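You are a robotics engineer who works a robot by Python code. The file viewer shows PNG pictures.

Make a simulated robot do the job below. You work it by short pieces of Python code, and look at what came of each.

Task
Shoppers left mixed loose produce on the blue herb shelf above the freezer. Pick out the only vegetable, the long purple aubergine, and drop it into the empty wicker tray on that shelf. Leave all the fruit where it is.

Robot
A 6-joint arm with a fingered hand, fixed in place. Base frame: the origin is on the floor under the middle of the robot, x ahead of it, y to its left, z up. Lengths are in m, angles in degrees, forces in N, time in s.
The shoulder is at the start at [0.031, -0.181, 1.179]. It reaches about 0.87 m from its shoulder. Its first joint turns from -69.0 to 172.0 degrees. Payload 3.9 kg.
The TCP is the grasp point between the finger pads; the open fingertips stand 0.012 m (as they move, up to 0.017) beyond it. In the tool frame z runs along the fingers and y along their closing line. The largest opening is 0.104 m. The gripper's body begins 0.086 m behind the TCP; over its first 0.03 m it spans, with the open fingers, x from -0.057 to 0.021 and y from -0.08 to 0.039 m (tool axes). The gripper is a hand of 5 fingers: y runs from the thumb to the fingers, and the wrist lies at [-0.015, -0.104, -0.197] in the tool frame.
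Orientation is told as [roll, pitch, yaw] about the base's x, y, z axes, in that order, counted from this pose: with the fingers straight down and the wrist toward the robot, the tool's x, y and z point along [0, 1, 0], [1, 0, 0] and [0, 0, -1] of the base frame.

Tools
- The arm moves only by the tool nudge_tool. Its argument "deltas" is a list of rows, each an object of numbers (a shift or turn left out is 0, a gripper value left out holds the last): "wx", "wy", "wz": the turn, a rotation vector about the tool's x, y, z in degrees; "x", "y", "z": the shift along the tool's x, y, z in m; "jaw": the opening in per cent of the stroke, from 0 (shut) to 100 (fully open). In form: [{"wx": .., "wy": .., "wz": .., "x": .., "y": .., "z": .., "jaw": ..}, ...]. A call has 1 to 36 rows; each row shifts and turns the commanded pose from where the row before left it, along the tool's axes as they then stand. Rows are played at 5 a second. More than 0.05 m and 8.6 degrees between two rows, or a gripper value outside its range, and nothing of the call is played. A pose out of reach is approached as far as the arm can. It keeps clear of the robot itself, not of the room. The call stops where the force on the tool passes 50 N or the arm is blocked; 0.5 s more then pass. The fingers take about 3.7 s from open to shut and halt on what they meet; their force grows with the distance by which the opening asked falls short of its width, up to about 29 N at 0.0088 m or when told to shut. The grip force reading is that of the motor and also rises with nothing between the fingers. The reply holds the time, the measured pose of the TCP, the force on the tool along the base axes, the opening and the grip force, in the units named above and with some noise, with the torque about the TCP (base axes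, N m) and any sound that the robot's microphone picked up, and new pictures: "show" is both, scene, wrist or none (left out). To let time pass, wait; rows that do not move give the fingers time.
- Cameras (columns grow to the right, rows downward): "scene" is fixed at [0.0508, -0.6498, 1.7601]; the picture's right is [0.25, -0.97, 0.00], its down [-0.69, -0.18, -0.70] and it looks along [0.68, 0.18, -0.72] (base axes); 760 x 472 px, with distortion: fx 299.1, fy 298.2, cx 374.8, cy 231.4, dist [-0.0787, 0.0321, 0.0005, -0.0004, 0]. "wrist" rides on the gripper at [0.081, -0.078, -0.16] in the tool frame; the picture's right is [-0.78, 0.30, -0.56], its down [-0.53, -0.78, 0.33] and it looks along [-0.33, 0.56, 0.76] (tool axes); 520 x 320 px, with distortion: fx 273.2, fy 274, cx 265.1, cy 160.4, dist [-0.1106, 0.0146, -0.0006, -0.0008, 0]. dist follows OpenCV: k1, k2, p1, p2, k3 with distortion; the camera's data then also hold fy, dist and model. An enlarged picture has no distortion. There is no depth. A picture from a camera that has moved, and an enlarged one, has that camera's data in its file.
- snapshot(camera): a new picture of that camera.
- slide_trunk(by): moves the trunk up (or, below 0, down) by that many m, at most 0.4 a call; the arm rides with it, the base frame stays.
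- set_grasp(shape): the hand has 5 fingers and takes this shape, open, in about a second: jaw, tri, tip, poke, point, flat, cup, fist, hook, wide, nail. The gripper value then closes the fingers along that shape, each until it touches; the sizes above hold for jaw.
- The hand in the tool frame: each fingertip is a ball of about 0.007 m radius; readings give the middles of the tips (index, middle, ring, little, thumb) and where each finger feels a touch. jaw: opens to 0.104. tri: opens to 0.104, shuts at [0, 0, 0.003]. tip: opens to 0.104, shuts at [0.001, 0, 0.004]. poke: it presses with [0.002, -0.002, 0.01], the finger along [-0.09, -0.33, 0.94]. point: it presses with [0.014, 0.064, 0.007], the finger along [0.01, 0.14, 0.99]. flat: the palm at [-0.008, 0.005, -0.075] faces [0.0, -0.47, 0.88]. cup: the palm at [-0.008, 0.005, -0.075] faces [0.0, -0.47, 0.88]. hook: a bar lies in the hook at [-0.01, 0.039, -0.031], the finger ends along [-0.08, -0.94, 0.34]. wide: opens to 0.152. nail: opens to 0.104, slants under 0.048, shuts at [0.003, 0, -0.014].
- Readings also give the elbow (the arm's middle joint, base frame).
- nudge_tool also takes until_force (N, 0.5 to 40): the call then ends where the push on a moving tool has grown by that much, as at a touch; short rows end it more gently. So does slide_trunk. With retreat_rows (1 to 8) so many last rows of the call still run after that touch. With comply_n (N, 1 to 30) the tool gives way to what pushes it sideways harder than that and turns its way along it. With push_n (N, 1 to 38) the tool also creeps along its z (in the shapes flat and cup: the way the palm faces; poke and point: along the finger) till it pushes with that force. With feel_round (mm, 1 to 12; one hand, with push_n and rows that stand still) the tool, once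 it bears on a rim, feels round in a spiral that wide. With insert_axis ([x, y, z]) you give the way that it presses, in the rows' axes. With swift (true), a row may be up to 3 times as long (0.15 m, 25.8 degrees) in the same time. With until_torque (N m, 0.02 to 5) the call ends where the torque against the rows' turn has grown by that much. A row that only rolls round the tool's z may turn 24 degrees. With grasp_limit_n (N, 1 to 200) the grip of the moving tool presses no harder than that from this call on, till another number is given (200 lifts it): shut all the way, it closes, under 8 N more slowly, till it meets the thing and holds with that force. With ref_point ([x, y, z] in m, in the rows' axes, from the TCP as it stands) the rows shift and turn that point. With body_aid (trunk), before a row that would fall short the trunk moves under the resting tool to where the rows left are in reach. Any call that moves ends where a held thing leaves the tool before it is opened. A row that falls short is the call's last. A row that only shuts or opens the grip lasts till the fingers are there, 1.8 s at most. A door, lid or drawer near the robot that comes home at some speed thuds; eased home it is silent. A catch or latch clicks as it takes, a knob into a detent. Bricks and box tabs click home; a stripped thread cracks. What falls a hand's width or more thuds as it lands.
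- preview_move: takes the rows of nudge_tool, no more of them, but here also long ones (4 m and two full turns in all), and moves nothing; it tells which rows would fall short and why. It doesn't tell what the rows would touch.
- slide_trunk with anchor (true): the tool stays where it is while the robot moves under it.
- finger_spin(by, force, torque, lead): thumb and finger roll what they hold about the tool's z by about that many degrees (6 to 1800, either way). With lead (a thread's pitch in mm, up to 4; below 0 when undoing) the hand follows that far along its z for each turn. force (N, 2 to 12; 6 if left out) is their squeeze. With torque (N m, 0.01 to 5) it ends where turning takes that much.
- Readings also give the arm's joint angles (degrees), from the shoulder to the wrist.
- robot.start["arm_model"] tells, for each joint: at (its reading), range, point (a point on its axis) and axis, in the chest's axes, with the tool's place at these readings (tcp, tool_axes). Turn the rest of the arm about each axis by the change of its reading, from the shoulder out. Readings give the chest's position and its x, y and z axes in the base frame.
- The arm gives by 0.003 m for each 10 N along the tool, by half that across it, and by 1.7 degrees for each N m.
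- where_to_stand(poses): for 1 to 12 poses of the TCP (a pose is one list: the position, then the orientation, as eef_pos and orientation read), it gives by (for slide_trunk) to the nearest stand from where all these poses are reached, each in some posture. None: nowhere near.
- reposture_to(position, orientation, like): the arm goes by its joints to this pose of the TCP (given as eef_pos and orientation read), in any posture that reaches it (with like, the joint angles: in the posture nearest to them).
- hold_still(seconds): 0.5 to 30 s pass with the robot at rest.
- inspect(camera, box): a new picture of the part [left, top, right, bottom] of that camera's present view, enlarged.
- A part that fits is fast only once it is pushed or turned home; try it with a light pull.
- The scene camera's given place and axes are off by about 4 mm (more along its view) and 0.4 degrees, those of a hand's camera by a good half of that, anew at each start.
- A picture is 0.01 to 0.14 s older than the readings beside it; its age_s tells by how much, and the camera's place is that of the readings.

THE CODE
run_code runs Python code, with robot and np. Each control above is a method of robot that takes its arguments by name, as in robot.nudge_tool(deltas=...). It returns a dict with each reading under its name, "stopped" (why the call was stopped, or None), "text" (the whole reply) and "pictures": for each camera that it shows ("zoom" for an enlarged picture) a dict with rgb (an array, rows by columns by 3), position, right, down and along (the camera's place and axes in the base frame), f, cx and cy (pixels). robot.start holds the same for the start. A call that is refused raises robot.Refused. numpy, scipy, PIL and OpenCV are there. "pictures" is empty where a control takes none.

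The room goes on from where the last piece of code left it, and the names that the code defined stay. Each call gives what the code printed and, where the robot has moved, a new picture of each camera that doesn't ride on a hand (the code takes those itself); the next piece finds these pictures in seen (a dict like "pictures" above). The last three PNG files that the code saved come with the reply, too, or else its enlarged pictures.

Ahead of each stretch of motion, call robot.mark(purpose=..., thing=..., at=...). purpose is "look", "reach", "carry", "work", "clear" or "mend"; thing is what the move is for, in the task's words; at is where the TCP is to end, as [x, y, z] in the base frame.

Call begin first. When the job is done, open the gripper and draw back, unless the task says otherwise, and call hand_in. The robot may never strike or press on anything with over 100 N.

Request:
begin()

```text
The code runs in /workdir/runs/start0.
time: 0.0
eef_pos: [0.5072, -0.0449, 1.4868]
orientation: [0.1, 0.1, 0.1]
force: [-0.1, -0.4, -0.7]
ft_torque: [0.0, 0.0, 0.0]
gripper_width: 0.1037
grip_force: 0.0
shape: jaw
fingertips: [[0.0055, 0.0577, 0.0038], [-0.011, 0.0584, 0.0034], [-0.0289, 0.059, -0.0003], [-0.0428, 0.0567, -0.02], [-0.0001, -0.0589, 0.0011]]
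joint angles: [140.7, -16.7, 0.0, 16.5, 2.9, -115.3, 17.8]
elbow: [0.2275, -0.0882, 1.4286]
trunk travel left (down, up): [-0.286, 0.172]
chest position: [-0.0078, -0.001, 1.1805]
chest axes: [[0.9968, -0.0001, -0.0801], [0.0002, 1.0, 0.0011], [0.0801, -0.0011, 0.9968]]
at 0 s; pictures: scene
```

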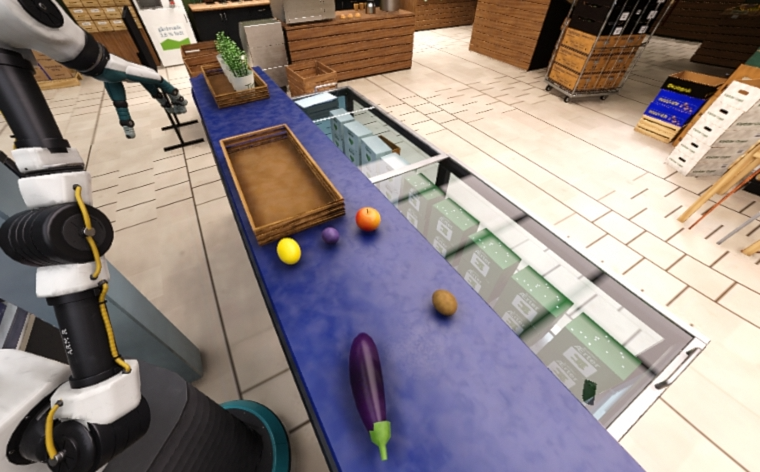

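```python
from PIL import Image
print(robot.start.keys())
print(robot.start['arm_model'])
s=robot.snapshot(camera='scene'); w=robot.snapshot(camera='wrist')
S0=s['pictures']['scene']; W0=w['pictures']['wrist']
for P in (S0,W0):
    print({k:v for k,v in P.items() if k!='rgb'})
Image.fromarray(S0['rgb']).resize((1520,944),Image.LANCZOS).save('s0.png')
Image.fromarray(W0['rgb']).resize((1040,640),Image.LANCZOS).save('w0.png')
```

```text
dict_keys(['stopped', 'text', 'time', 'eef_pos', 'orientation', 'force', 'ft_torque', 'gripper_width', 'grip_force', 'shape', 'fingertips', 'joint angles', 'elbow', 'trunk travel left (down, up)', 'chest position', 'chest axes', 'pictures', 'arm_model'])
{'at': [140.72, -16.71, 0.0, 16.47, 2.9, -115.26, 17.75], 'range': [[-66.0, 170.0], [-23.0, 147.0], [0.0, 0.0], [2.0, 144.0], [-164.0, 164.0], [-115.0, 115.0], [-172.0, 172.0]], 'point': [[0.0381, -0.1103, 0.0011], [0.0381, -0.18, 0.0012], [0.0982, -0.1514, 0.0748], [0.2152, -0.0846, 0.2656], [0.2775, -0.0554, 0.3402], [0.3659, -0.0571, 0.5363], [0.4024, -0.0572, 0.4952]], 'axis': [[-0.0001, -1.0, 0.0011], [0.775, -0.0008, -0.6319], [0.0, 0.0, 0.0], [0.1816, -0.9576, 0.2238], [0.3607, 0.2766, 0.8907], [0.2276, -0.9522, 0.2035], [0.6641, -0.0011, -0.7476]], 'slides': [False, False, False, False, False, False, False], 'tcp': [0.4859, -0.0424, 0.3481], 'tool_axes': [[0.0003, 1.0, -0.0011], [0.9968, -0.0002, 0.0805], [0.0805, -0.0012, -0.9968]]}
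{'position': array([ 0.0508, -0.6498,  1.7601]), 'right': array([ 0.252 , -0.9677,  0.    ]), 'down': array([-0.6922, -0.1802, -0.6988]), 'along': array([ 0.6763,  0.1761, -0.7153]), 'f': 299.1, 'cx': 374.8, 'cy': 231.4, 'fy': 298.2, 'dist': array([-0.0787,  0.0321,  0.0005, -0.0004,  0.    ]), 'model': 'radial', 'age_s': 0.096}
{'position': array([0.4301, 0.0341, 1.6462]), 'right': array([ 0.2969, -0.7763,  0.556 ]), 'down': array([-0.7783, -0.5341, -0.3303]), 'along': array([ 0.5535, -0.3347, -0.7627]), 'f': 273.2, 'cx': 265.1, 'cy': 160.4, 'fy': 274.0, 'dist': array([-0.1106,  0.0146, -0.0006, -0.0008,  0.    ]), 'model': 'radial', 'age_s': 0.037}
at 0 s; pictures: s0.png, w0.png
```

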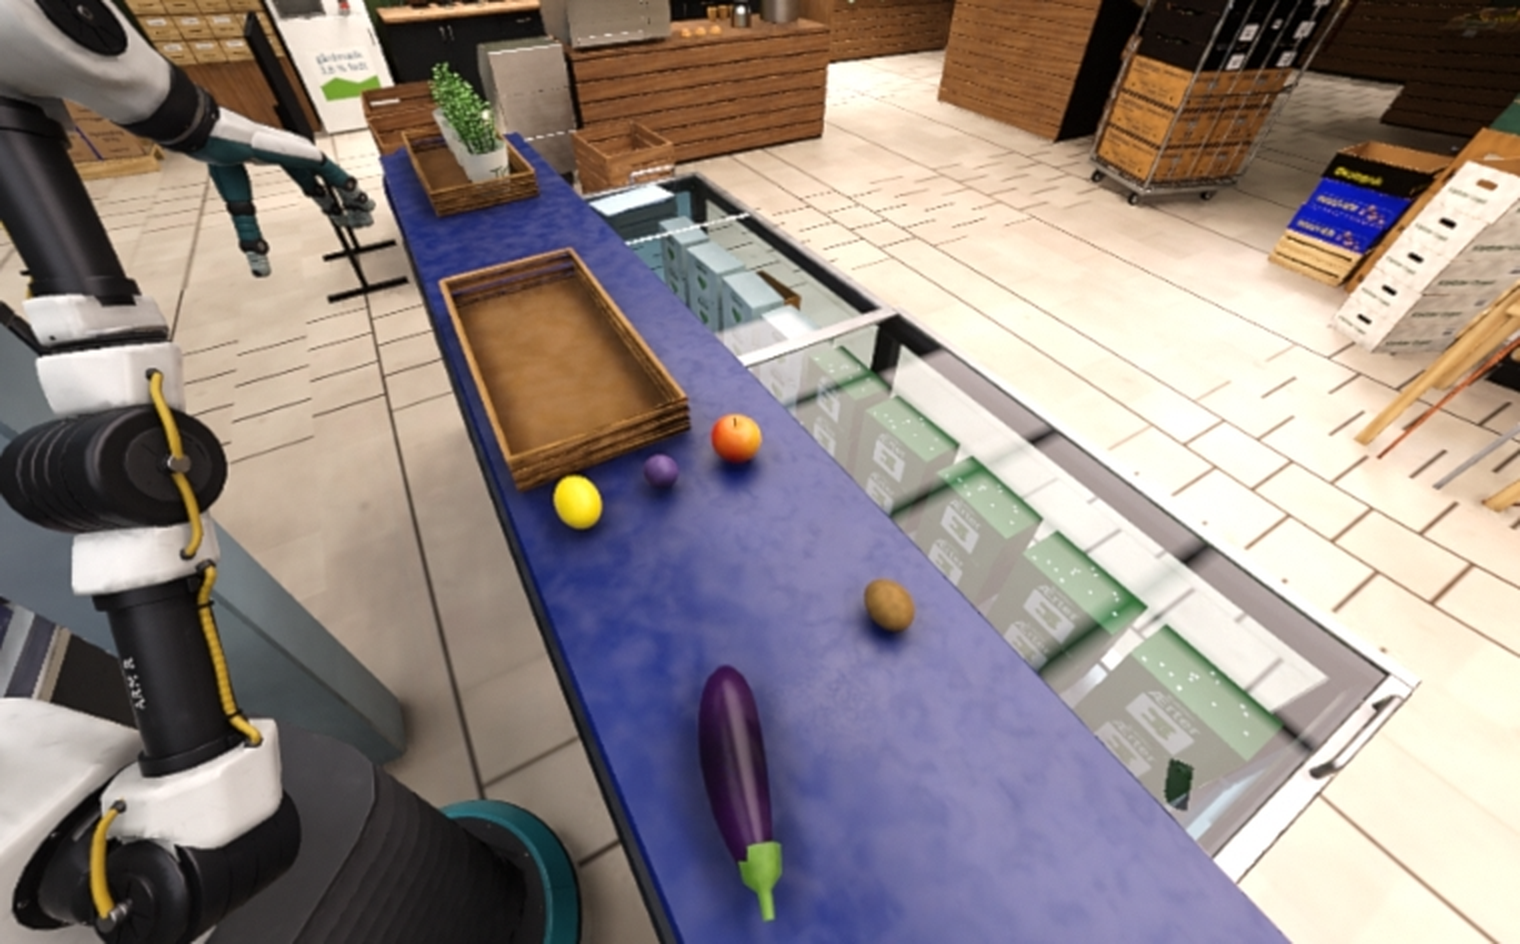

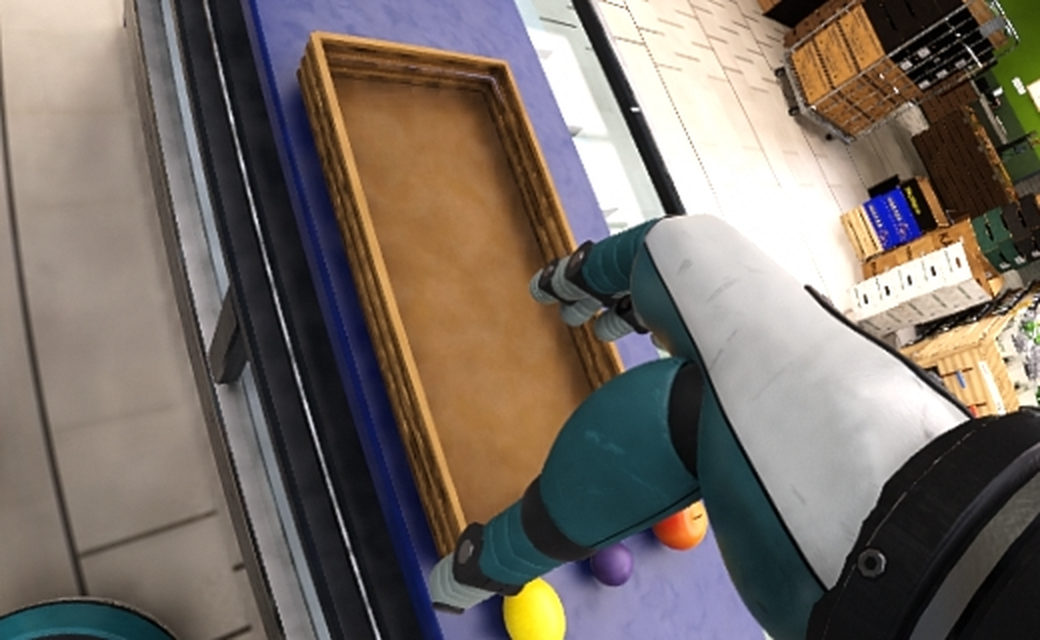

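```python
import cv2
def ray(P,u,v):
    K=np.array([[P['f'],0,P['cx']],[0,P.get('fy',P['f']),P['cy']],[0,0,1]])
    d=np.array(P.get('dist',np.zeros(5)),float)
    p=cv2.undistortPointsIter(np.array([[[u,v]]],float),K,d,None,None,(3,100,1e-9))[0,0]
    r=P['right']*p[0]+P['down']*p[1]+P['along']
    return np.array(P['position']),r/np.linalg.norm(r)
def proj(P,X):
    X=np.atleast_2d(X)-P['position']
    c=np.stack([X@P['right'],X@P['down'],X@P['along']],1)
    K=np.array([[P['f'],0,P['cx']],[0,P.get('fy',P['f']),P['cy']],[0,0,1]])
    return cv2.projectPoints(c,np.zeros(3),np.zeros(3),K,np.array(P.get('dist',np.zeros(5)),float))[0][:,0]
def tri(*rs):
    A=np.zeros((3,3));b=np.zeros(3)
    for o,d in rs:
        M=np.eye(3)-np.outer(d,d);A+=M;b+=M@o
    X=np.linalg.solve(A,b)
    return X.round(4),[round(np.linalg.norm(np.cross(X-o,d)),4) for o,d in rs]
def onz(r,z):
    o,d=r;return o+d*(z-o[2])/d[2]
h=lambda u,v:((u+.5)/2-.5,(v+.5)/2-.5)
for n,a,b in [('farL',(441,281),(314,34)),('farR',(571,249),(506,62)),('plum',(660,471),(611,564)),('apple',(736,438),(680,523)),('lemon',(577,502),(534,614))]:
    print(n,tri(ray(S0,*h(*a)),ray(W0,*h(*b))))
Z1=robot.inspect(camera='scene',box=[300,320,450,470])['pictures']['zoom']
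Z2=robot.inspect(camera='scene',box=[205,110,395,280])['pictures']['zoom']
Z3=robot.inspect(camera='scene',box=[410,270,480,335])['pictures']['zoom']
for i,Z in enumerate((Z1,Z2,Z3)):
    Image.fromarray(Z['rgb']).save(f'z{i}.png');print(Z['rgb'].shape,{k:v for k,v in Z.items() if k!='rgb'})
```

```text
farL (array([0.9035, 0.1887, 1.2011]), [np.float64(0.0022), np.float64(0.0022)])
farR (array([1.09  , 0.0051, 1.197 ]), [np.float64(0.0022), np.float64(0.0022)])
plum (array([ 0.5773, -0.3812,  1.1521]), [np.float64(0.0015), np.float64(0.0015)])
apple (array([ 0.6601, -0.4688,  1.1602]), [np.float64(0.0021), np.float64(0.0021)])
lemon (array([ 0.4946, -0.2958,  1.1561]), [np.float64(0.0009), np.float64(0.0009)])
(473, 760, 3) {'position': array([ 0.0508, -0.6498,  1.7601]), 'right': array([ 0.252 , -0.9677,  0.    ]), 'down': array([-0.6922, -0.1802, -0.6988]), 'along': array([ 0.6763,  0.1761, -0.7153]), 'f': 883.7, 'cx': 378.9, 'cy': -264.3, 'age_s': 0.096}
(473, 760, 3) {'position': array([ 0.0508, -0.6498,  1.7601]), 'right': array([ 0.252 , -0.9677,  0.    ]), 'down': array([-0.6922, -0.1802, -0.6988]), 'along': array([ 0.6763,  0.1761, -0.7153]), 'f': 804.4, 'cx': 588.2, 'cy': 338.4, 'age_s': 0.096}
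(473, 760, 3) {'position': array([ 0.0508, -0.6498,  1.7601]), 'right': array([ 0.252 , -0.9677,  0.    ]), 'down': array([-0.6922, -0.1802, -0.6988]), 'along': array([ 0.6763,  0.1761, -0.7153]), 'f': 2109.8, 'cx': -122.6, 'cy': -273.7, 'age_s': 0.096}
at 0 s; pictures: z0.png, z1.png, z2.png
```

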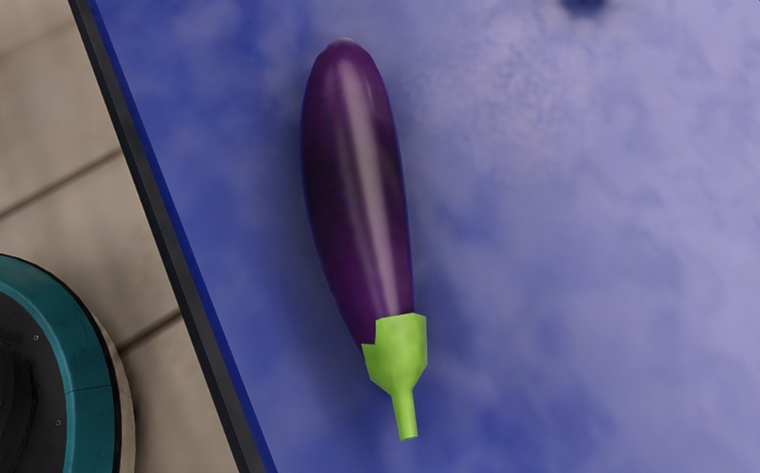

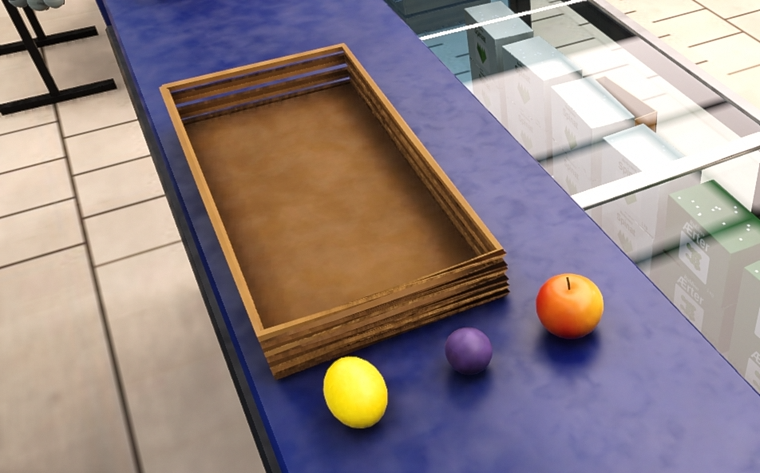

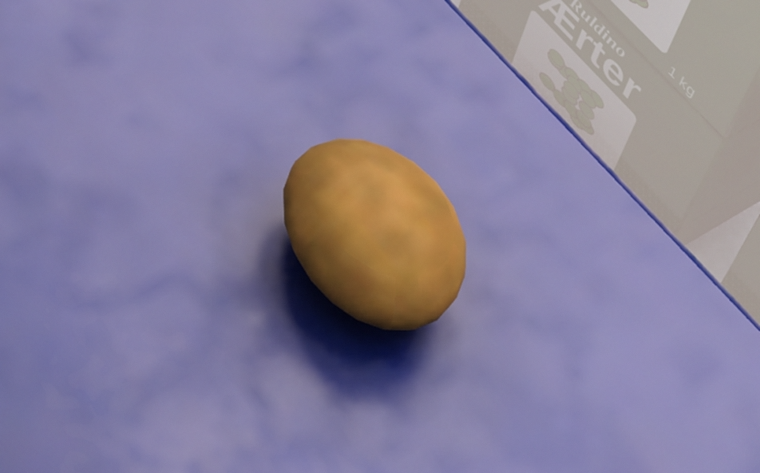

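```python
zs=1.128
for n,p in [('farL',(160,86)),('farR',(346,43)),('nearR',(505,250)),('nearL',(259,336))]:
    print(n,onz(ray(Z2,*p),1.198).round(3))
for n,p in [('nearR bot',(509,294)),('nearL bot',(275,379))]:
    print(n,onz(ray(Z2,*p),zs).round(3))
rgb=Z1['rgb'].astype(int)
m=((rgb[...,0]>rgb[...,2]*0.83)&(rgb[...,0]>rgb[...,1]+4))|(rgb[...,1]>rgb[...,2]+15)
m[:,:290]=0;m[:,435:]=0;m[:35]=0
m=cv2.morphologyEx(m.astype(np.uint8),cv2.MORPH_CLOSE,np.ones((7,7),np.uint8))
m=cv2.morphologyEx(m,cv2.MORPH_OPEN,np.ones((5,5),np.uint8))
n,l,st,_=cv2.connectedComponentsWithStats(m);m=l==1+np.argmax(st[1:,4])
im=Z1['rgb'].copy();cs,_=cv2.findContours(m.astype(np.uint8),cv2.RETR_EXTERNAL,cv2.CHAIN_APPROX_NONE);cv2.drawContours(im,cs,-1,(255,255,0),1)
Image.fromarray(im).save('m.png')
for v in range(42,440,20):
    xs=np.where(m[v])[0]
    if len(xs):
        a=onz(ray(Z1,xs[0],v),zs+.033);b=onz(ray(Z1,xs[-1],v),zs+.033)
        print(v,xs[0],xs[-1],((a+b)/2).round(3),round(np.linalg.norm(a-b),4))
for p in [(88,0),(267,472)]: print('edge',onz(ray(Z1,*p),zs).round(3))
for p in [(383,0),(760,395)]: print('faredge',onz(ray(Z2,*p),zs).round(3))
print('kiwi',onz(ray(Z3,375,234),zs+.025))
```

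```text
farL [0.911 0.198 1.198]
farR [1.098 0.004 1.198]
nearR [ 0.69  -0.389  1.198]
nearL [ 0.504 -0.198  1.198]
nearR bot [ 0.695 -0.387  1.128]
nearL bot [ 0.508 -0.192  1.128]
42 336 352 [ 0.318 -0.555  1.161] 0.0113
62 323 367 [ 0.304 -0.56   1.161] 0.0306
82 320 379 [ 0.291 -0.566  1.161] 0.0404
102 325 384 [ 0.279 -0.573  1.161] 0.0398
122 331 389 [ 0.267 -0.581  1.161] 0.0385
142 335 385 [ 0.255 -0.584  1.161] 0.0327
162 338 393 [ 0.244 -0.591  1.161] 0.0354
182 330 397 [ 0.232 -0.593  1.161] 0.0425
202 320 399 [ 0.22  -0.593  1.161] 0.0494
222 346 399 [ 0.211 -0.604  1.161] 0.0327
242 347 402 [ 0.2   -0.608  1.161] 0.0334
262 359 404 [ 0.191 -0.615  1.161] 0.027
282 361 408 [ 0.181 -0.619  1.161] 0.0278
302 371 410 [ 0.172 -0.625  1.161] 0.0227
322 374 425 [ 0.164 -0.633  1.161] 0.0293
342 372 425 [ 0.155 -0.634  1.161] 0.0301
362 365 426 [ 0.145 -0.635  1.161] 0.0342
382 375 415 [ 0.136 -0.637  1.161] 0.0221
402 393 413 [ 0.129 -0.643  1.161] 0.0109
422 397 415 [ 0.121 -0.647  1.161] 0.0097
edge [ 0.315 -0.348  1.128]
edge [ 0.084 -0.577  1.128]
faredge [1.406 0.098 1.128]
faredge [ 0.614 -0.686  1.128]
kiwi [ 0.4419216  -0.71542407  1.153     ]
at 0 s; pictures: m.png
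```

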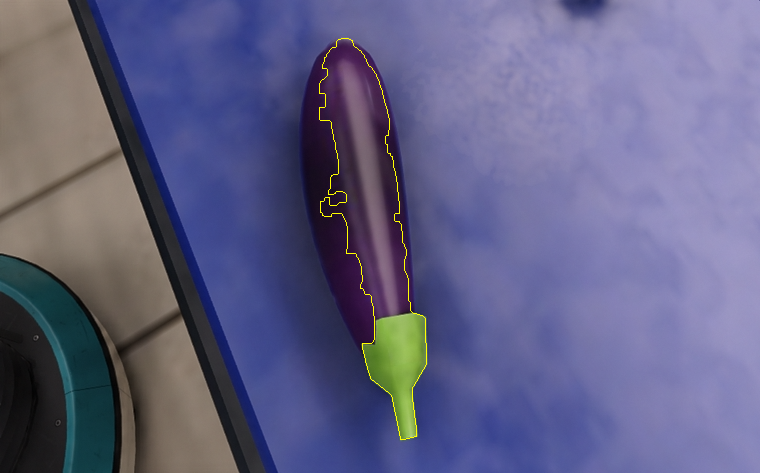

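```python
m=((rgb[...,0]>rgb[...,1]*1.25+3))|(rgb[...,1]>rgb[...,2]+15)|m
m[:,:290]=0;m[:,435:]=0;m[:35]=0
m=cv2.morphologyEx(m.astype(np.uint8),cv2.MORPH_CLOSE,np.ones((7,7),np.uint8))
m=cv2.morphologyEx(m,cv2.MORPH_OPEN,np.ones((5,5),np.uint8))
n,l,st,_=cv2.connectedComponentsWithStats(m);m=l==1+np.argmax(st[1:,4])
im=Z1['rgb'].copy();cs,_=cv2.findContours(m.astype(np.uint8),cv2.RETR_EXTERNAL,cv2.CHAIN_APPROX_NONE);cv2.drawContours(im,cs,-1,(255,255,0),1)
Image.fromarray(im).save('m.png')
C=[];Wd=[]
for v in range(42,440,10):
    xs=np.where(m[v])[0]
    if len(xs):
        a=onz(ray(Z1,xs[0],v),zs+.03);b=onz(ray(Z1,xs[-1],v),zs+.03)
        C.append((a+b)/2);Wd.append(np.linalg.norm(a-b))
        if v%20==2: print(v,xs[0],xs[-1],((a+b)/2).round(3),round(np.linalg.norm(a-b),4))
C=np.array(C);Wd=np.array(Wd);ds=np.linalg.norm(np.gradient(C,axis=0),axis=1)
wt=Wd**2*ds;com=(C*wt[:,None]).sum(0)/wt.sum();print('com',com)
ev=np.linalg.eigh(((C-com).T*wt)@(C-com))[1][:,-1];ev*=np.sign(ev[0]);print(ev,np.degrees(np.arctan2(ev[1],ev[0])))
from scipy.spatial.transform import Rotation as Rot, Slerp
R0=np.array([[0,1,0],[1,0,0],[0,0,-1.]]).T
def Rof(o): return Rot.from_euler('xyz',o,degrees=True).as_matrix()@R0
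def oof(R): return Rot.from_matrix(R@R0.T).as_euler('xyz',degrees=True)
def row(p0,Ra,p1,Rb):
    d=Ra.T@(np.array(p1)-p0);w=Rot.from_matrix(Ra.T@Rb).as_rotvec(degrees=True)
    return dict(x=float(d[0]),y=float(d[1]),z=float(d[2]),wx=float(w[0]),wy=float(w[1]),wz=float(w[2]))
for ps in ([[.245,-.585,1.15,0,0,-65]],[[.245,-.585,1.3,0,0,-65]],[[.72,-.17,1.17,0,0,-45]],[[.72,-.17,1.17,0,0,-25]],[[.72,-.17,1.17,0,0,0]],[[.76,-.14,1.17,0,0,-30]],[[.72,-.17,1.30,0,0,-30]]):
    print(ps,robot.where_to_stand(poses=ps)['text'])
```

```text
42 334 353 [ 0.319 -0.554  1.158] 0.0135
62 315 373 [ 0.305 -0.558  1.158] 0.0406
82 308 382 [ 0.291 -0.563  1.158] 0.051
102 304 389 [ 0.279 -0.568  1.158] 0.0576
122 302 393 [ 0.266 -0.572  1.158] 0.0607
142 302 396 [ 0.254 -0.577  1.158] 0.0618
162 303 398 [ 0.242 -0.581  1.158] 0.0615
182 307 401 [ 0.231 -0.586  1.158] 0.06
202 310 404 [ 0.22  -0.591  1.158] 0.0591
222 312 406 [ 0.209 -0.596  1.158] 0.0582
242 317 408 [ 0.199 -0.601  1.158] 0.0556
262 322 410 [ 0.189 -0.606  1.158] 0.053
282 329 412 [ 0.18  -0.611  1.158] 0.0493
302 336 413 [ 0.171 -0.616  1.158] 0.0451
322 345 425 [ 0.163 -0.624  1.158] 0.0462
342 355 425 [ 0.154 -0.629  1.158] 0.0399
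362 365 426 [ 0.146 -0.635  1.158] 0.0343
382 375 415 [ 0.137 -0.637  1.158] 0.0222
402 393 413 [ 0.129 -0.643  1.158] 0.011
422 397 415 [ 0.121 -0.647  1.158] 0.0097
com [ 0.22940203 -0.58901824  1.158     ]
[9.08152712e-01 4.18639047e-01 6.00153567e-30] 24.74869461027372
[[0.245, -0.585, 1.15, 0, 0, -65]] by: -0.2
[[0.245, -0.585, 1.3, 0, 0, -65]] by: 0.0
[[0.72, -0.17, 1.17, 0, 0, -45]] by: None
[[0.72, -0.17, 1.17, 0, 0, -25]] by: 0.1
[[0.72, -0.17, 1.17, 0, 0, 0]] by: 0.1
[[0.76, -0.14, 1.17, 0, 0, -30]] by: None
[[0.72, -0.17, 1.3, 0, 0, -30]] by: None
at 0 s; pictures: scene, m.png
```

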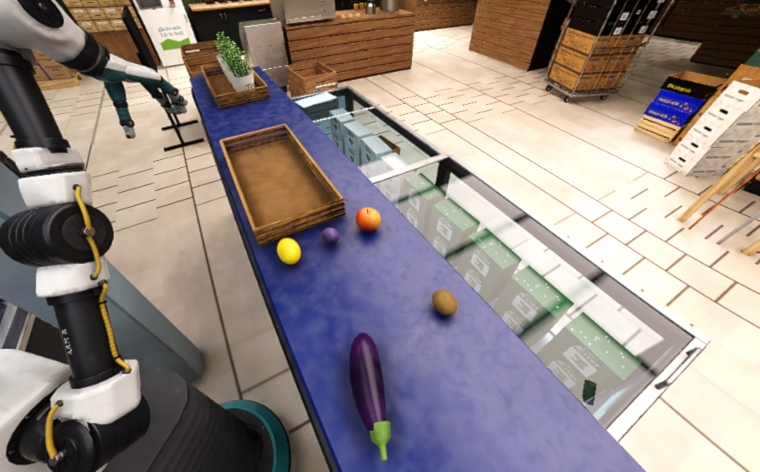

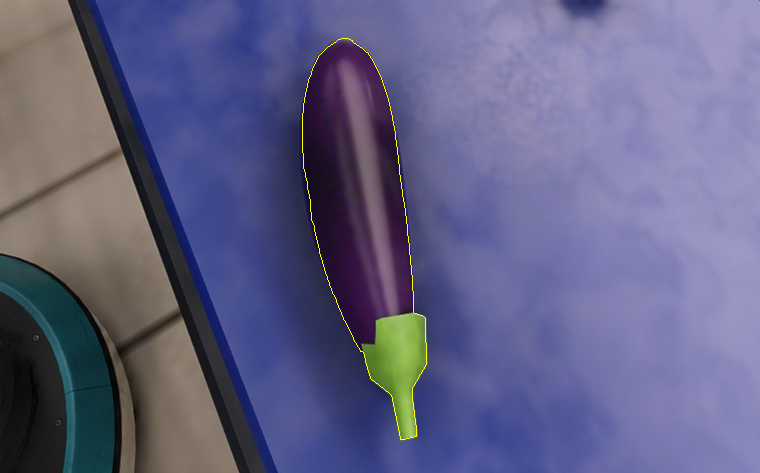

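```python
from scipy.optimize import least_squares
AM=robot.start['arm_model'];at=np.array(AM['at']);rng=np.array(AM['range']);pts=np.array(AM['point']);axs=np.array(AM['axis'])
cp=np.array(robot.start['chest position']);cR=np.array(robot.start['chest axes']).T
idx=[0,1,3,4,5,6]
def fk(q,cp=cp,cR=cR):
    R=np.eye(3);t=np.zeros(3);J=[]
    for k,i in enumerate(idx):
        J.append(cp+cR@(R@pts[i]+t))
        Ri=Rot.from_rotvec(axs[i]/np.linalg.norm(axs[i])*np.radians(q[k]-at[i])).as_matrix()
        t=R@(pts[i]-Ri@pts[i])+t;R=R@Ri
    return cp+cR@(R@np.array(AM['tcp'])+t),cR@R@np.array(AM['tool_axes']).T,np.array(J)
q0=at[idx];print(fk(q0))
def ik(p,R,q,dz=0,lim=True):
    def f(q):
        a,b,_=fk(q,cp+[0,0,dz]);return np.r_[(a-p)*1000,Rot.from_matrix(b.T@R).as_rotvec(degrees=True)*3]
    lo,hi=(rng[idx,0],rng[idx,1]) if lim else (np.full(6,-400.),np.full(6,400.))
    r=least_squares(f,np.clip(q,lo+.01,hi-.01),bounds=(lo,hi));return r.x,np.linalg.norm(r.fun)
np.set_printoptions(suppress=True,precision=3,linewidth=160)
G=np.array([.24,-.584,1.15])
for dz in (-.2,0,.1,.17):
  for tilt in (0,10,20):
    R=Rof([0,-tilt,-65])
    q,e=ik(G,R,np.array([90,40,70,0,-90,0.]),dz,False)
    print(dz,tilt,q.round(0),round(e,1),fk(q,cp+[0,0,dz])[2][2])
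p0=np.array(robot.start['eef_pos']);Ra=Rof(robot.start['orientation'])
Rg=Rof([0,0,-65])
print(robot.preview_move(deltas=[row(p0,Ra,G+[0,0,.12],Rg),row(G+[0,0,.12],Rg,G,Rg)])['text'])
```

```text
(array([ 0.50441945, -0.0438315 ,  1.48851885]), array([[ 4.10930000e-04,  1.00005825e+00,  3.98480000e-04],
       [ 1.00000118e+00, -3.88230000e-04, -1.11570000e-04],
       [-2.05100000e-05,  3.98500000e-04, -1.00005961e+00]]), array([[ 0.03024413, -0.11130502,  1.17842334],
       [ 0.0302382 , -0.18100513,  1.17844635],
       [ 0.227969  , -0.08591368,  1.4279195 ],
       [ 0.29605094, -0.05680197,  1.49732267],
       [ 0.39987533, -0.05872652,  1.68571244],
       [ 0.4329664 , -0.05878496,  1.6418202 ]]))
-0.2 0 [ 107.   46.   80.  -29. -138.  -12.] 0.0 [ 0.248 -0.42   1.056]
-0.2 10 [ 100.   49.   92.  -21. -137.   -8.] 0.0 [ 0.243 -0.431  1.029]
-0.2 20 [  91.   55.  105.  -10. -136.    1.] 0.0 [ 0.221 -0.452  0.997]
0 0 [  47.   79.  106.   49. -140.   55.] 79.3 [ 0.094 -0.506  1.153]
0 10 [  45.   73.  114.   30. -143.   51.] 89.4 [ 0.117 -0.497  1.124]
0 20 [  40.   69.  122.   12. -142.   48.] 96.4 [ 0.124 -0.489  1.097]
0.1 0 [  22.   79.  109.   49. -131.   70.] 111.1 [ 0.078 -0.506  1.228]
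0.1 10 [  16.   69.  122.   19. -136.   70.] 115.0 [ 0.082 -0.491  1.17 ]
0.1 20 [   4.   66.  130.   -0. -134.   73.] 112.7 [ 0.06  -0.484  1.146]
0.17 0 [   4.   76.  115.   40. -123.   81.] 115.6 [ 0.059 -0.503  1.27 ]
0.17 10 [  -7.   68.  126.   10. -126.   86.] 112.9 [ 0.034 -0.489  1.223]
0.17 20 [ -20.   67.  130.   -7. -122.   94.] 104.5 [ 0.005 -0.486  1.219]
would fall short: row 1, 2 (row 1: joint 5 at its end (1 is at the shoulder); short by 0.638 m and 65.0 degrees; the last pose is in reach with the trunk moved by -0.2 m; with body_aid the robot looks for a place from which the rows are in reach)
fingertips at the last pose, as now bent (base frame): [[0.268, -0.633, 1.149], [0.253, -0.641, 1.148], [0.237, -0.649, 1.152], [0.223, -0.653, 1.171], [0.213, -0.53, 1.15]]
at 0 s; pictures: scene
```

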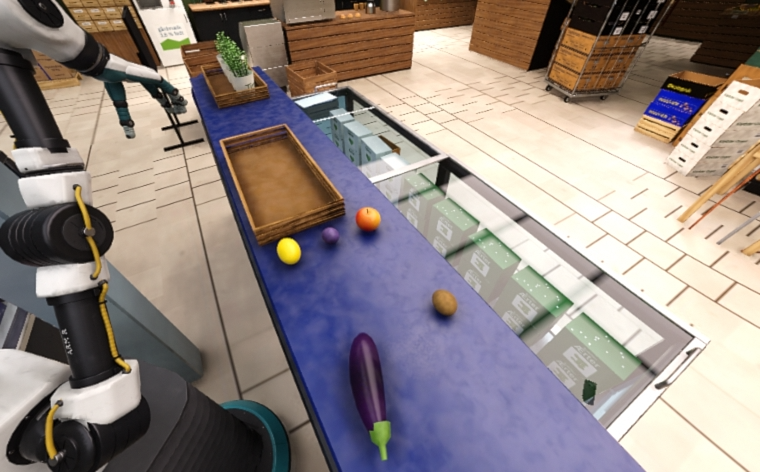

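```python
AX=[axs[i]/np.linalg.norm(axs[i]) for i in idx];PT=[pts[i] for i in idx]
KK=[np.array([[0,-a[2],a[1]],[a[2],0,-a[0]],[-a[1],a[0],0]]) for a in AX];K2=[k@k for k in KK]
TA=Rot.from_matrix(np.array(AM['tool_axes']).T).as_matrix();TC=np.array(AM['tcp']);cR=Rot.from_matrix(cR).as_matrix()
LO,HI=rng[idx,0],rng[idx,1]
def fkb(Q,cp_,cR_):
    Q=np.atleast_2d(Q);N=len(Q);R=np.tile(cR_,(N,1,1));t=np.tile(cp_,(N,1)).astype(float);P=[];A=[]
    for k in range(6):
        P.append(R@PT[k]+t);A.append(R@AX[k])
        th=np.radians(Q[:,k]-q0[k])[:,None,None]
        Ri=np.eye(3)+np.sin(th)*KK[k]+(1-np.cos(th))*K2[k]
        t=np.einsum('nij,nj->ni',R,PT[k]-Ri@PT[k])+t;R=R@Ri
    return R@TC+t,R@TA,np.stack(P,1),np.stack(A,1)
def ikb(p,Rt,Q,cp_,cR_,it=60):
    Q=np.atleast_2d(Q).astype(float).copy()
    for _ in range(it):
        a,R,P,A=fkb(Q,cp_,cR_)
        e=np.concatenate([p-a,0.25*Rot.from_matrix(Rt@R.transpose(0,2,1)).as_rotvec()],1)
        if np.abs(e).max()<1e-5:break
        J=np.concatenate([np.cross(A,a[:,None]-P),0.25*A],2).transpose(0,2,1)
        lam=1e-6+0.05*(e**2).sum(1)
        d=np.linalg.solve(J.transpose(0,2,1)@J+lam[:,None,None]*np.eye(6),(J.transpose(0,2,1)@e[...,None]))[...,0]
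        Q+=np.degrees(np.clip(d,-.5,.5))
    return Q,np.linalg.norm(e,axis=1)
rs=np.random.RandomState(0);SEED=LO+(HI-LO)*rs.rand(80,6)
def allik(p,R,dz=0):
    Q,e=ikb(p,R,SEED,cp+[0,0,dz],cR,40);Q=(Q+180)%360-180
    out=[]
    for q in Q[e<1e-3]:
        if (q>LO).all() and (q<HI).all() and not any(np.abs(q-o).max()<3 for o in out): out.append(q)
    return out
for dz in (-.2,0,.17):
  for yaw in (-65,115):
    for pitch in (-45,-30,-15,0,15,30):
      for roll in (-20,0,20):
        for q in allik(G,Rof([roll,pitch,yaw]),dz):
            print(dz,[roll,pitch,yaw],q.round(0),'elbow',fkb(q,cp+[0,0,dz],cR)[2][0,2])
```

```text
-0.2 [-20, -30, -65] [  44.  125.  104. -122.  104. -136.] elbow [-0.066 -0.453  1.144]
-0.2 [-20, -15, -65] [  38.  120.  113.   70. -114.   57.] elbow [-0.037 -0.467  1.134]
-0.2 [-20, -15, -65] [  35.  131.   89. -107.  102. -143.] elbow [-0.052 -0.432  1.179]
-0.2 [0, -15, -65] [  51.  120.   90. -107.  102. -140.] elbow [-0.069 -0.467  1.115]
-0.2 [-20, 0, -65] [  29.  130.   99.   89. -108.   51.] elbow [-0.03  -0.434  1.186]
-0.2 [-20, 0, -65] [  25.  133.   73.  -94.  105. -153.] elbow [-0.023 -0.422  1.2  ]
-0.2 [0, 0, -65] [  42.  123.   99.   91. -106.   58.] elbow [-0.054 -0.459  1.14 ]
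-0.2 [0, 0, -65] [  38.  126.   73.  -92.  103. -146.] elbow [-0.051 -0.449  1.157]
-0.2 [20, 0, -65] [  61.  108.  101.   85. -112.   65.] elbow [-0.037 -0.496  1.058]
-0.2 [20, 0, -65] [  56.  114.   76.  -96.  105. -138.] elbow [-0.058 -0.482  1.088]
-0.2 [-20, 15, -65] [  18.  135.   82.  104. -109.   41.] elbow [ 0.005 -0.413  1.215]
-0.2 [-20, 15, -65] [  15.  134.   56.  -85.  110. -165.] elbow [ 0.019 -0.417  1.212]
-0.2 [0, 15, -65] [  28.  130.   82.  108. -106.   50.] elbow [-0.029 -0.433  1.187]
-0.2 [0, 15, -65] [  25.  129.   56.  -80.  108. -154.] elbow [-0.013 -0.439  1.183]
-0.2 [20, 15, -65] [  44.  121.   86.  106. -106.   63.] elbow [-0.056 -0.464  1.129]
-0.2 [20, 15, -65] [  40.  120.   60.  -81.  107. -142.] elbow [-0.042 -0.467  1.132]
-0.2 [-20, 30, -65] [   4.  138.   62.  116. -114.   27.] elbow [ 0.061 -0.402  1.225]
-0.2 [0, 30, -65] [  13.  134.   61.  122. -112.   40.] elbow [ 0.027 -0.417  1.212]
-0.2 [20, 30, -65] [  28.  128.   67.  122. -109.   56.] elbow [-0.023 -0.443  1.175]
-0.2 [20, 30, -65] [  24.  123.   42.  -68.  114. -148.] elbow [-0.001 -0.458  1.16 ]
0.17 [20, 0, 115] [-26. 104.  55. -57. 114.  36.] elbow [ 0.098 -0.502  1.403]
0.17 [20, 0, 115] [ -20.  109.   76.  133. -108. -122.] elbow [ 0.103 -0.493  1.436]
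at 0 s; pictures: none, as the robot has not moved
```

```python
def jac(Q,cp_,cR_):
    a,R,P,A=fkb(Q,cp_,cR_);return np.concatenate([np.cross(A,a[:,None]-P),0.25*A],2).transpose(0,2,1)
def ds_(q):
    J=jac(q,cp,cR);return np.sign(np.linalg.det(J))*np.linalg.svd(J)[1][:,-1]
print('start',ds_(q0))
for dz in (-.05,-.1,-.15,-.2,-.25):
    for pitch in (-10,0,10):
      for roll in (-10,0,10):
        for q in allik(G,Rof([roll,pitch,-65]),dz):
            if q[4]<0: print('G',dz,[roll,pitch],q.round(0),ds_(q))
T=np.array([.67,-.18,1.17])
for dz in (-.2,-.15,-.1,0,.1):
  for yaw in (-30,0,20):
    for pitch in (-25,-12,0):
        for q in allik(T,Rof([0,pitch,yaw]),dz):
            if q[4]<0: print('T',dz,[pitch,yaw],q.round(0),ds_(q),'elbow',fkb(q,cp+[0,0,dz],cR)[2][0,2])
```

```text
start [-0.01]
G -0.15 [-10, 10] [  36.  119.   98.   91. -114.   55.] [0.066]
G -0.2 [-10, -10] [  42.  120.  108.   78. -110.   58.] [0.066]
G -0.2 [0, -10] [  50.  114.  109.   77. -111.   60.] [0.055]
G -0.2 [-10, 0] [  35.  127.   99.   91. -107.   55.] [0.08]
G -0.2 [0, 0] [  42.  123.   99.   91. -106.   58.] [0.072]
G -0.2 [10, 0] [  50.  117.  100.   89. -108.   62.] [0.059]
G -0.2 [-10, 10] [  27.  132.   87.  102. -106.   49.] [0.083]
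G -0.2 [0, 10] [  33.  129.   88.  103. -105.   53.] [0.077]
G -0.2 [10, 10] [  40.  124.   89.  102. -105.   59.] [0.07]
G -0.25 [-10, -10] [  34.  134.   98.   88. -100.   54.] [0.088]
G -0.25 [0, -10] [ 40. 130.  99.  90. -98.  57.] [0.082]
G -0.25 [10, -10] [ 47. 126. 100.  90. -98.  60.] [0.074]
G -0.25 [-10, 0] [  27.  138.   87.  100. -101.   48.] [0.087]
G -0.25 [0, 0] [ 32. 135.  87. 102. -99.  52.] [0.083]
G -0.25 [10, 0] [ 38. 132.  88. 102. -97.  56.] [0.078]
G -0.25 [-10, 10] [  18.  141.   74.  109. -104.   40.] [0.078]
G -0.25 [0, 10] [  23.  138.   74.  112. -102.   45.] [0.075]
G -0.25 [10, 10] [  29.  136.   76.  113. -100.   50.] [0.073]
T -0.2 [-25, -30] [101. -14.  51. -37. -94.  23.] [-0.083] elbow [ 0.346 -0.101  1.044]
T -0.2 [-12, -30] [115. -11.  26. -26. -96.  29.] [-0.037] elbow [ 0.324 -0.119  1.12 ]
T -0.2 [-25, 0] [ 98.  -6.  66.  -5. -98.   2.] [-0.1] elbow [ 0.357 -0.148  1.029]
T -0.2 [-12, 0] [110.  -5.  42.  -3. -99.   4.] [-0.056] elbow [ 0.339 -0.154  1.097]
T -0.2 [-25, 20] [100.   2.  64.  19. -99.  -8.] [-0.088] elbow [ 0.357 -0.191  1.038]
T -0.2 [-12, 20] [114.   0.  36.  15. -98. -11.] [-0.039] elbow [ 0.332 -0.182  1.116]
T -0.15 [-25, -30] [ 91. -15.  62. -39. -94.  21.] [-0.099] elbow [ 0.351 -0.094  1.042]
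T -0.15 [-12, -30] [ 102.  -12.   45.  -30. -101.   26.] [-0.07] elbow [ 0.347 -0.113  1.1  ]
T -0.15 [-25, 0] [ 89.  -6.  75.  -6. -98.   2.] [-0.117] elbow [ 0.361 -0.145  1.028]
T -0.15 [-12, 0] [  99.   -5.   57.   -4. -103.    3.] [-0.083] elbow [ 0.356 -0.151  1.086]
T -0.15 [0, 0] [114.  -4.  26.  -1. -99.   4.] [-0.028] elbow [ 0.331 -0.155  1.168]
T -0.15 [-25, 20] [  90.    2.   75.   20. -100.   -7.] [-0.106] elbow [ 0.362 -0.192  1.035]
T -0.15 [-12, 20] [ 101.    0.   55.   16. -104.  -10.] [-0.071] elbow [ 0.355 -0.183  1.097]
T -0.1 [-25, -30] [ 83. -17.  69. -42. -93.  20.] [-0.111] elbow [ 0.347 -0.087  1.044]
T -0.1 [-12, -30] [  92.  -13.   56.  -32. -101.   24.] [-0.089] elbow [ 0.354 -0.107  1.096]
T -0.1 [0, -30] [ 103.  -10.   37.  -22. -104.   28.] [-0.055] elbow [ 0.349 -0.125  1.155]
T -0.1 [-25, 0] [ 81.  -7.  83.  -7. -97.   1.] [-0.13] elbow [ 0.357 -0.141  1.031]
T -0.1 [-12, 0] [  90.   -6.   67.   -5. -104.    2.] [-0.102] elbow [ 0.361 -0.148  1.083]
T -0.1 [0, 0] [ 101.   -5.   46.   -3. -106.    3.] [-0.064] elbow [ 0.355 -0.153  1.143]
T -0.1 [-25, 20] [ 82.   2.  83.  20. -99.  -7.] [-0.119] elbow [ 0.36  -0.194  1.036]
T -0.1 [-12, 20] [  92.    0.   66.   16. -105.   -9.] [-0.091] elbow [ 0.362 -0.183  1.092]
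T -0.1 [0, 20] [ 103.   -1.   43.   12. -105.  -12.] [-0.052] elbow [ 0.353 -0.174  1.157]
T 0 [-25, -30] [ 67. -19.  79. -45. -86.  21.] [-0.123] elbow [ 0.323 -0.076  1.062]
T 0 [-12, -30] [ 76. -15.  70. -35. -98.  23.] [-0.111] elbow [ 0.343 -0.098  1.105]
T 0 [0, -30] [  84.  -11.   57.  -26. -105.   26.] [-0.09] elbow [ 0.355 -0.118  1.15 ]
T 0 [-25, 0] [ 66.  -8.  93.  -8. -92.  -0.] [-0.124] elbow [ 0.332 -0.135  1.046]
T 0 [-12, 0] [  74.   -7.   80.   -6. -101.    1.] [-0.125] elbow [ 0.349 -0.143  1.093]
T 0 [0, 0] [  83.   -6.   65.   -4. -106.    2.] [-0.098] elbow [ 0.359 -0.149  1.141]
T 0 [-25, 20] [ 67.   3.  93.  20. -94.  -8.] [-0.122] elbow [ 0.336 -0.196  1.05 ]
T 0 [-12, 20] [  75.    0.   80.   16. -103.  -10.] [-0.116] elbow [ 0.353 -0.183  1.099]
T 0 [0, 20] [  84.   -1.   64.   11. -108.  -12.] [-0.089] elbow [ 0.361 -0.173  1.149]
T 0.1 [-25, -30] [ 54. -20.  83. -47. -77.  24.] [-0.119] elbow [ 0.286 -0.071  1.097]
T 0.1 [-12, -30] [ 62. -16.  76. -37. -91.  24.] [-0.121] elbow [ 0.315 -0.092  1.133]
T 0.1 [0, -30] [  70.  -12.   66.  -28. -100.   27.] [-0.106] elbow [ 0.337 -0.113  1.17 ]
T 0.1 [-25, 0] [ 52.  -8.  97.  -8. -82.  -1.] [-0.119] elbow [ 0.29  -0.132  1.078]
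T 0.1 [-12, 0] [ 60.  -7.  87.  -7. -93.   0.] [-0.131] elbow [ 0.318 -0.139  1.119]
T 0.1 [0, 0] [  69.   -6.   74.   -6. -101.    2.] [-0.114] elbow [ 0.339 -0.145  1.161]
T 0.1 [-25, 20] [ 53.   3.  97.  20. -85. -11.] [-0.118] elbow [ 0.297 -0.197  1.081]
T 0.1 [-12, 20] [ 62.   0.  87.  15. -96. -12.] [-0.128] elbow [ 0.324 -0.183  1.124]
T 0.1 [0, 20] [  70.   -1.   73.   11. -103.  -13.] [-0.106] elbow [ 0.344 -0.172  1.168]
at 0 s; pictures: none, as the robot has not moved
```

```python
import time;t0=time.time()
SEED=LO+(HI-LO)*rs.rand(40,6)
for dz in (-.28,-.15,0,.17):
  for yaw in (-80,-65,-50,115):
    for pitch in (-30,-15,0,15):
      for roll in (-60,-45,-30,30,45,60):
        for q in allik(G,Rof([roll,pitch,yaw]),dz):
            if q[4]<0 and (ds_(q)[0]<0 or dz>=0): print(dz,[roll,pitch,yaw],q.round(0),ds_(q),'elbow',fkb(q,cp+[0,0,dz],cR)[2][0,2])
print(time.time()-t0)
```

```text
-0.28 [-60, -30, -80] [ 89.  36.  73. -86. -95. -27.] [-0.105] elbow [ 0.301 -0.374  0.901]
-0.28 [-45, -30, -80] [ 94.  34.  76. -79. -99. -24.] [-0.109] elbow [ 0.306 -0.364  0.927]
-0.28 [-30, -30, -80] [  99.   33.   80.  -71. -103.  -21.] [-0.114] elbow [ 0.305 -0.361  0.949]
-0.28 [-60, -15, -80] [  97.   34.   63.  -87. -101.  -34.] [-0.097] elbow [ 0.304 -0.364  0.942]
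-0.28 [-45, -15, -80] [ 104.   32.   63.  -80. -106.  -28.] [-0.099] elbow [ 0.302 -0.357  0.973]
-0.28 [-30, -15, -80] [ 109.   32.   65.  -73. -110.  -23.] [-0.102] elbow [ 0.295 -0.355  0.998]
-0.28 [-60, 0, -80] [ 106.   33.   50.  -87. -108.  -39.] [-0.083] elbow [ 0.297 -0.359  0.984]
-0.28 [-45, 0, -80] [ 114.   32.   47.  -81. -113.  -30.] [-0.079] elbow [ 0.286 -0.354  1.021]
-0.28 [-60, -30, -65] [ 87.  35.  86. -73. -94. -37.] [-0.112] elbow [ 0.302 -0.372  0.891]
-0.28 [-45, -30, -65] [  93.   34.   87.  -66. -100.  -35.] [-0.115] elbow [ 0.306 -0.365  0.923]
-0.28 [-30, -30, -65] [ 100.   34.   89.  -57. -107.  -31.] [-0.114] elbow [ 0.301 -0.366  0.953]
-0.28 [-60, -15, -65] [  95.   33.   77.  -75. -100.  -46.] [-0.11] elbow [ 0.308 -0.361  0.929]
-0.28 [-45, -15, -65] [ 102.   32.   74.  -69. -106.  -41.] [-0.11] elbow [ 0.305 -0.356  0.967]
-0.28 [-30, -15, -65] [ 109.   32.   74.  -62. -112.  -34.] [-0.11] elbow [ 0.294 -0.357  0.998]
-0.28 [-60, 0, -65] [ 102.   32.   65.  -77. -106.  -52.] [-0.101] elbow [ 0.305 -0.355  0.966]
-0.28 [-45, 0, -65] [ 111.   31.   59.  -72. -112.  -43.] [-0.095] elbow [ 0.294 -0.352  1.007]
-0.28 [-60, 15, -65] [ 110.   31.   51.  -79. -112.  -56.] [-0.084] elbow [ 0.295 -0.353  1.003]
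-0.28 [-60, -30, -50] [ 86.  36.  98. -58. -97. -47.] [-0.107] elbow [ 0.298 -0.377  0.89 ]
-0.28 [-45, -30, -50] [  95.   36.   97.  -51. -105.  -44.] [-0.106] elbow [ 0.299 -0.374  0.929]
-0.28 [-30, -30, -50] [ 102.   37.   96.  -42. -113.  -39.] [-0.099] elbow [ 0.289 -0.379  0.962]
-0.28 [-60, -15, -50] [  94.   33.   88.  -62. -102.  -57.] [-0.115] elbow [ 0.307 -0.362  0.927]
-0.28 [-45, -15, -50] [ 103.   33.   84.  -57. -110.  -51.] [-0.115] elbow [ 0.302 -0.359  0.969]
-0.28 [-60, 0, -50] [ 101.   31.   77.  -66. -107.  -65.] [-0.112] elbow [ 0.307 -0.354  0.96 ]
-0.28 [-45, 0, -50] [ 110.   31.   69.  -62. -114.  -56.] [-0.106] elbow [ 0.295 -0.352  1.003]
-0.28 [-60, 15, -50] [ 107.   31.   64.  -69. -112.  -70.] [-0.1] elbow [ 0.301 -0.35   0.989]
-0.15 [-60, -30, -80] [  60.   47.   91.  -71. -111.  -19.] [-0.102] elbow [ 0.234 -0.422  0.924]
-0.15 [-60, -30, -65] [  55.   51.  105.  -56. -113.  -23.] [-0.072] elbow [ 0.21  -0.437  0.917]
0.17 [-60, 15, -80] [ -24.  108.  108.   75. -111.   74.] [0.042] elbow [ 0.104 -0.496  1.423]
0.17 [30, 0, 115] [ -35.  119.   72.  139. -106. -124.] [0.047] elbow [ 0.155 -0.47   1.454]
0.17 [45, 0, 115] [ -51.  128.   66.  144. -108. -123.] [0.057] elbow [ 0.216 -0.44   1.441]
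0.17 [60, 0, 115] [ -65.  135.   58.  146. -114. -120.] [0.058] elbow [ 0.259 -0.416  1.404]
0.17 [45, 15, 115] [ -34.  121.   83.  130. -100. -102.] [0.055] elbow [ 0.162 -0.464  1.464]
0.17 [60, 15, 115] [ -52.  131.   72.  138. -104. -102.] [0.065] elbow [ 0.228 -0.43   1.444]
4.244404077529907
at 0 s; pictures: none, as the robot has not moved
```

```python
nrm=np.array([-.704,.71,0]);e0=np.array([.315,-.348,0])
def clr(X):
    d=(X-e0)@nrm;hh=X[...,2]-zs
    return np.where((d>0)&(hh>0),np.hypot(d,hh),np.maximum(d,hh))
def chk(qa,qb,dz,verbose=True):
    s=np.linspace(0,1,11 if verbose else 31)[:,None];Q=qa+(qb-qa)*s
    a,R,P,A=fkb(Q,cp+[0,0,dz],cR)
    u=(a[-1]-a[0])/np.linalg.norm(a[-1]-a[0]);dev=np.linalg.norm(np.cross(a-a[0],u),axis=1)
    L=np.concatenate([P[:,k,None]+(P[:,k+1]-P[:,k])[:,None]*np.linspace(0,1,8)[:,None] for k in (1,2,3)],1)
    c=clr(L).min(1)
    if verbose:
        for i in range(len(Q)): print(Q[i].round(0),a[i],oof(R[i]).round(0),'dev %.3f clr %.3f'%(dev[i],c[i]),'elb',P[i,2])
    return dev.max().round(3),(min(a[0,2],a[-1,2])-a[:,2].min()).round(3),c.min().round(3),np.degrees(np.arccos(np.clip(-R[:,2,2],-1,1))).max().round(0)
qg=np.array([42,123,99,91,-106,58.])
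for z in (1.33,1.38,1.43):
    qp=ikb(np.array([.24,-.584,z]),Rof([0,0,-65]),qg,cp,cR)[0][0]
    print(z,qp.round(0),chk(q0,qp,0,z==1.43))
for dz in (.05,.1,.16):
  for z in (1.33,1.4,1.45):
    for o in ([0,0,-20],[0,0,0],[0,-10,-20]):
        qt,e=ikb(np.array([.66,-.19,z]),Rof(o),[90,-8,50,-10,-105,10],cp+[0,0,dz],cR)
        if e[0]<1e-3: print(dz,z,o,qt[0].round(0),chk(qg,qt[0],dz,False))
```

```text
1.33 [  46.  116.  103.   85. -112.   60.] (np.float64(0.254), np.float64(0.069), np.float64(0.051), np.float64(44.0))
1.38 [  36.  131.   92.   98. -101.   55.] (np.float64(0.298), np.float64(0.156), np.float64(0.051), np.float64(47.0))
[ 141.  -17.   16.    3. -115.   18.] [ 0.504 -0.044  1.489] [-0. -0. -0.] dev 0.000 clr 0.321 elb [ 0.228 -0.086  1.428]
[ 129.   -1.   23.   13. -113.   21.] [ 0.576 -0.162  1.432] [18.  6. -4.] dev 0.126 clr 0.279 elb [ 0.285 -0.176  1.392]
[ 118.   15.   29.   24. -112.   24.] [ 0.611 -0.292  1.355] [ 32.  11. -10.] dev 0.235 clr 0.207 elb [ 0.312 -0.266  1.333]
[ 107.   31.   35.   34. -110.   26.] [ 0.601 -0.424  1.273] [ 42.  15. -19.] dev 0.314 clr 0.137 elb [ 0.303 -0.349  1.267]
[  95.   46.   41.   44. -108.   29.] [ 0.545 -0.547  1.207] [ 46.  18. -30.] dev 0.350 clr 0.083 elb [ 0.258 -0.42   1.211]
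[  84.   62.   48.   55. -106.   32.] [ 0.455 -0.647  1.175] [ 46.  18. -41.] dev 0.339 clr 0.051 elb [ 0.188 -0.473  1.179]
[  72.   78.   54.   65. -104.   35.] [ 0.353 -0.713  1.187] [ 41.  16. -52.] dev 0.284 clr 0.063 elb [ 0.106 -0.504  1.18 ]
[  61.   94.   60.   76. -103.   38.] [ 0.266 -0.736  1.239] [ 34.  12. -60.] dev 0.200 clr 0.121 elb [ 0.03  -0.511  1.215]
[  49.  109.   66.   86. -101.   41.] [ 0.215 -0.718  1.313] [ 24.   7. -65.] dev 0.110 clr 0.202 elb [-0.026 -0.493  1.277]
[ 38. 125.  73.  96. -99.  44.] [ 0.208 -0.664  1.385] [ 13.   3. -66.] dev 0.037 clr 0.283 elb [-0.05  -0.452  1.353]
[ 27. 141.  79. 107. -97.  47.] [ 0.24  -0.584  1.43 ] [  0.  -0. -65.] dev 0.000 clr 0.315 elb [-0.039 -0.39   1.427]
1.43 [ 27. 141.  79. 107. -97.  47.] (np.float64(0.35), np.float64(0.255), np.float64(0.051), np.float64(49.0))
0.05 1.33 [0, 0, -20] [ 101.   -7.   45.  -16. -107.   18.] (np.float64(0.253), np.float64(0.11), np.float64(0.058), np.float64(25.0))
0.05 1.33 [0, 0, 0] [ 101.   -4.   49.   -2. -108.    3.] (np.float64(0.237), np.float64(0.1), np.float64(0.061), np.float64(23.0))
0.05 1.33 [0, -10, -20] [  93.  -10.   61.  -22. -105.   15.] (np.float64(0.244), np.float64(0.104), np.float64(0.039), np.float64(19.0))
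0.05 1.4 [0, -10, -20] [ 107.   -8.   44.  -19. -102.   17.] (np.float64(0.259), np.float64(0.149), np.float64(0.067), np.float64(27.0))
0.05 1.45 [0, -10, -20] [123.  -8.  17. -17. -93.  21.] (np.float64(0.283), np.float64(0.14), np.float64(0.09), np.float64(38.0))
0.1 1.33 [0, 0, -20] [  92.   -8.   56.  -18. -108.   17.] (np.float64(0.243), np.float64(0.082), np.float64(0.087), np.float64(19.0))
0.1 1.33 [0, 0, 0] [  91.   -4.   60.   -3. -109.    2.] (np.float64(0.227), np.float64(0.072), np.float64(0.09), np.float64(18.0))
0.1 1.33 [0, -10, -20] [  84.  -10.   69.  -24. -104.   14.] (np.float64(0.236), np.float64(0.077), np.float64(0.066), np.float64(15.0))
0.1 1.4 [0, 0, -20] [ 106.   -7.   39.  -15. -106.   19.] (np.float64(0.259), np.float64(0.123), np.float64(0.117), np.float64(28.0))
0.1 1.4 [0, 0, 0] [ 105.   -4.   43.   -2. -106.    3.] (np.float64(0.243), np.float64(0.112), np.float64(0.118), np.float64(26.0))
0.1 1.4 [0, -10, -20] [  97.   -9.   57.  -21. -105.   15.] (np.float64(0.247), np.float64(0.116), np.float64(0.097), np.float64(21.0))
0.1 1.45 [0, -10, -20] [ 107.   -8.   44.  -19. -102.   17.] (np.float64(0.259), np.float64(0.149), np.float64(0.117), np.float64(27.0))
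0.16 1.33 [0, 0, -20] [  82.   -9.   65.  -19. -107.   16.] (np.float64(0.235), np.float64(0.054), np.float64(0.119), np.float64(15.0))
0.16 1.33 [0, 0, 0] [  81.   -5.   69.   -4. -109.    2.] (np.float64(0.218), np.float64(0.045), np.float64(0.122), np.float64(13.0))
0.16 1.33 [0, -10, -20] [  75.  -11.   76.  -25. -102.   14.] (np.float64(0.23), np.float64(0.051), np.float64(0.096), np.float64(12.0))
0.16 1.4 [0, 0, -20] [  93.   -8.   54.  -17. -108.   17.] (np.float64(0.245), np.float64(0.087), np.float64(0.151), np.float64(20.0))
0.16 1.4 [0, 0, 0] [  93.   -4.   58.   -3. -109.    2.] (np.float64(0.229), np.float64(0.077), np.float64(0.154), np.float64(19.0))
0.16 1.4 [0, -10, -20] [  86.  -10.   67.  -23. -105.   14.] (np.float64(0.238), np.float64(0.082), np.float64(0.13), np.float64(16.0))
0.16 1.45 [0, 0, -20] [ 104.   -7.   42.  -16. -107.   18.] (np.float64(0.256), np.float64(0.116), np.float64(0.172), np.float64(26.0))
0.16 1.45 [0, 0, 0] [ 103.   -4.   46.   -2. -107.    3.] (np.float64(0.24), np.float64(0.106), np.float64(0.174), np.float64(24.0))
0.16 1.45 [0, -10, -20] [  95.   -9.   59.  -22. -105.   15.] (np.float64(0.246), np.float64(0.11), np.float64(0.153), np.float64(20.0))
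at 0 s; pictures: none, as the robot has not moved
```

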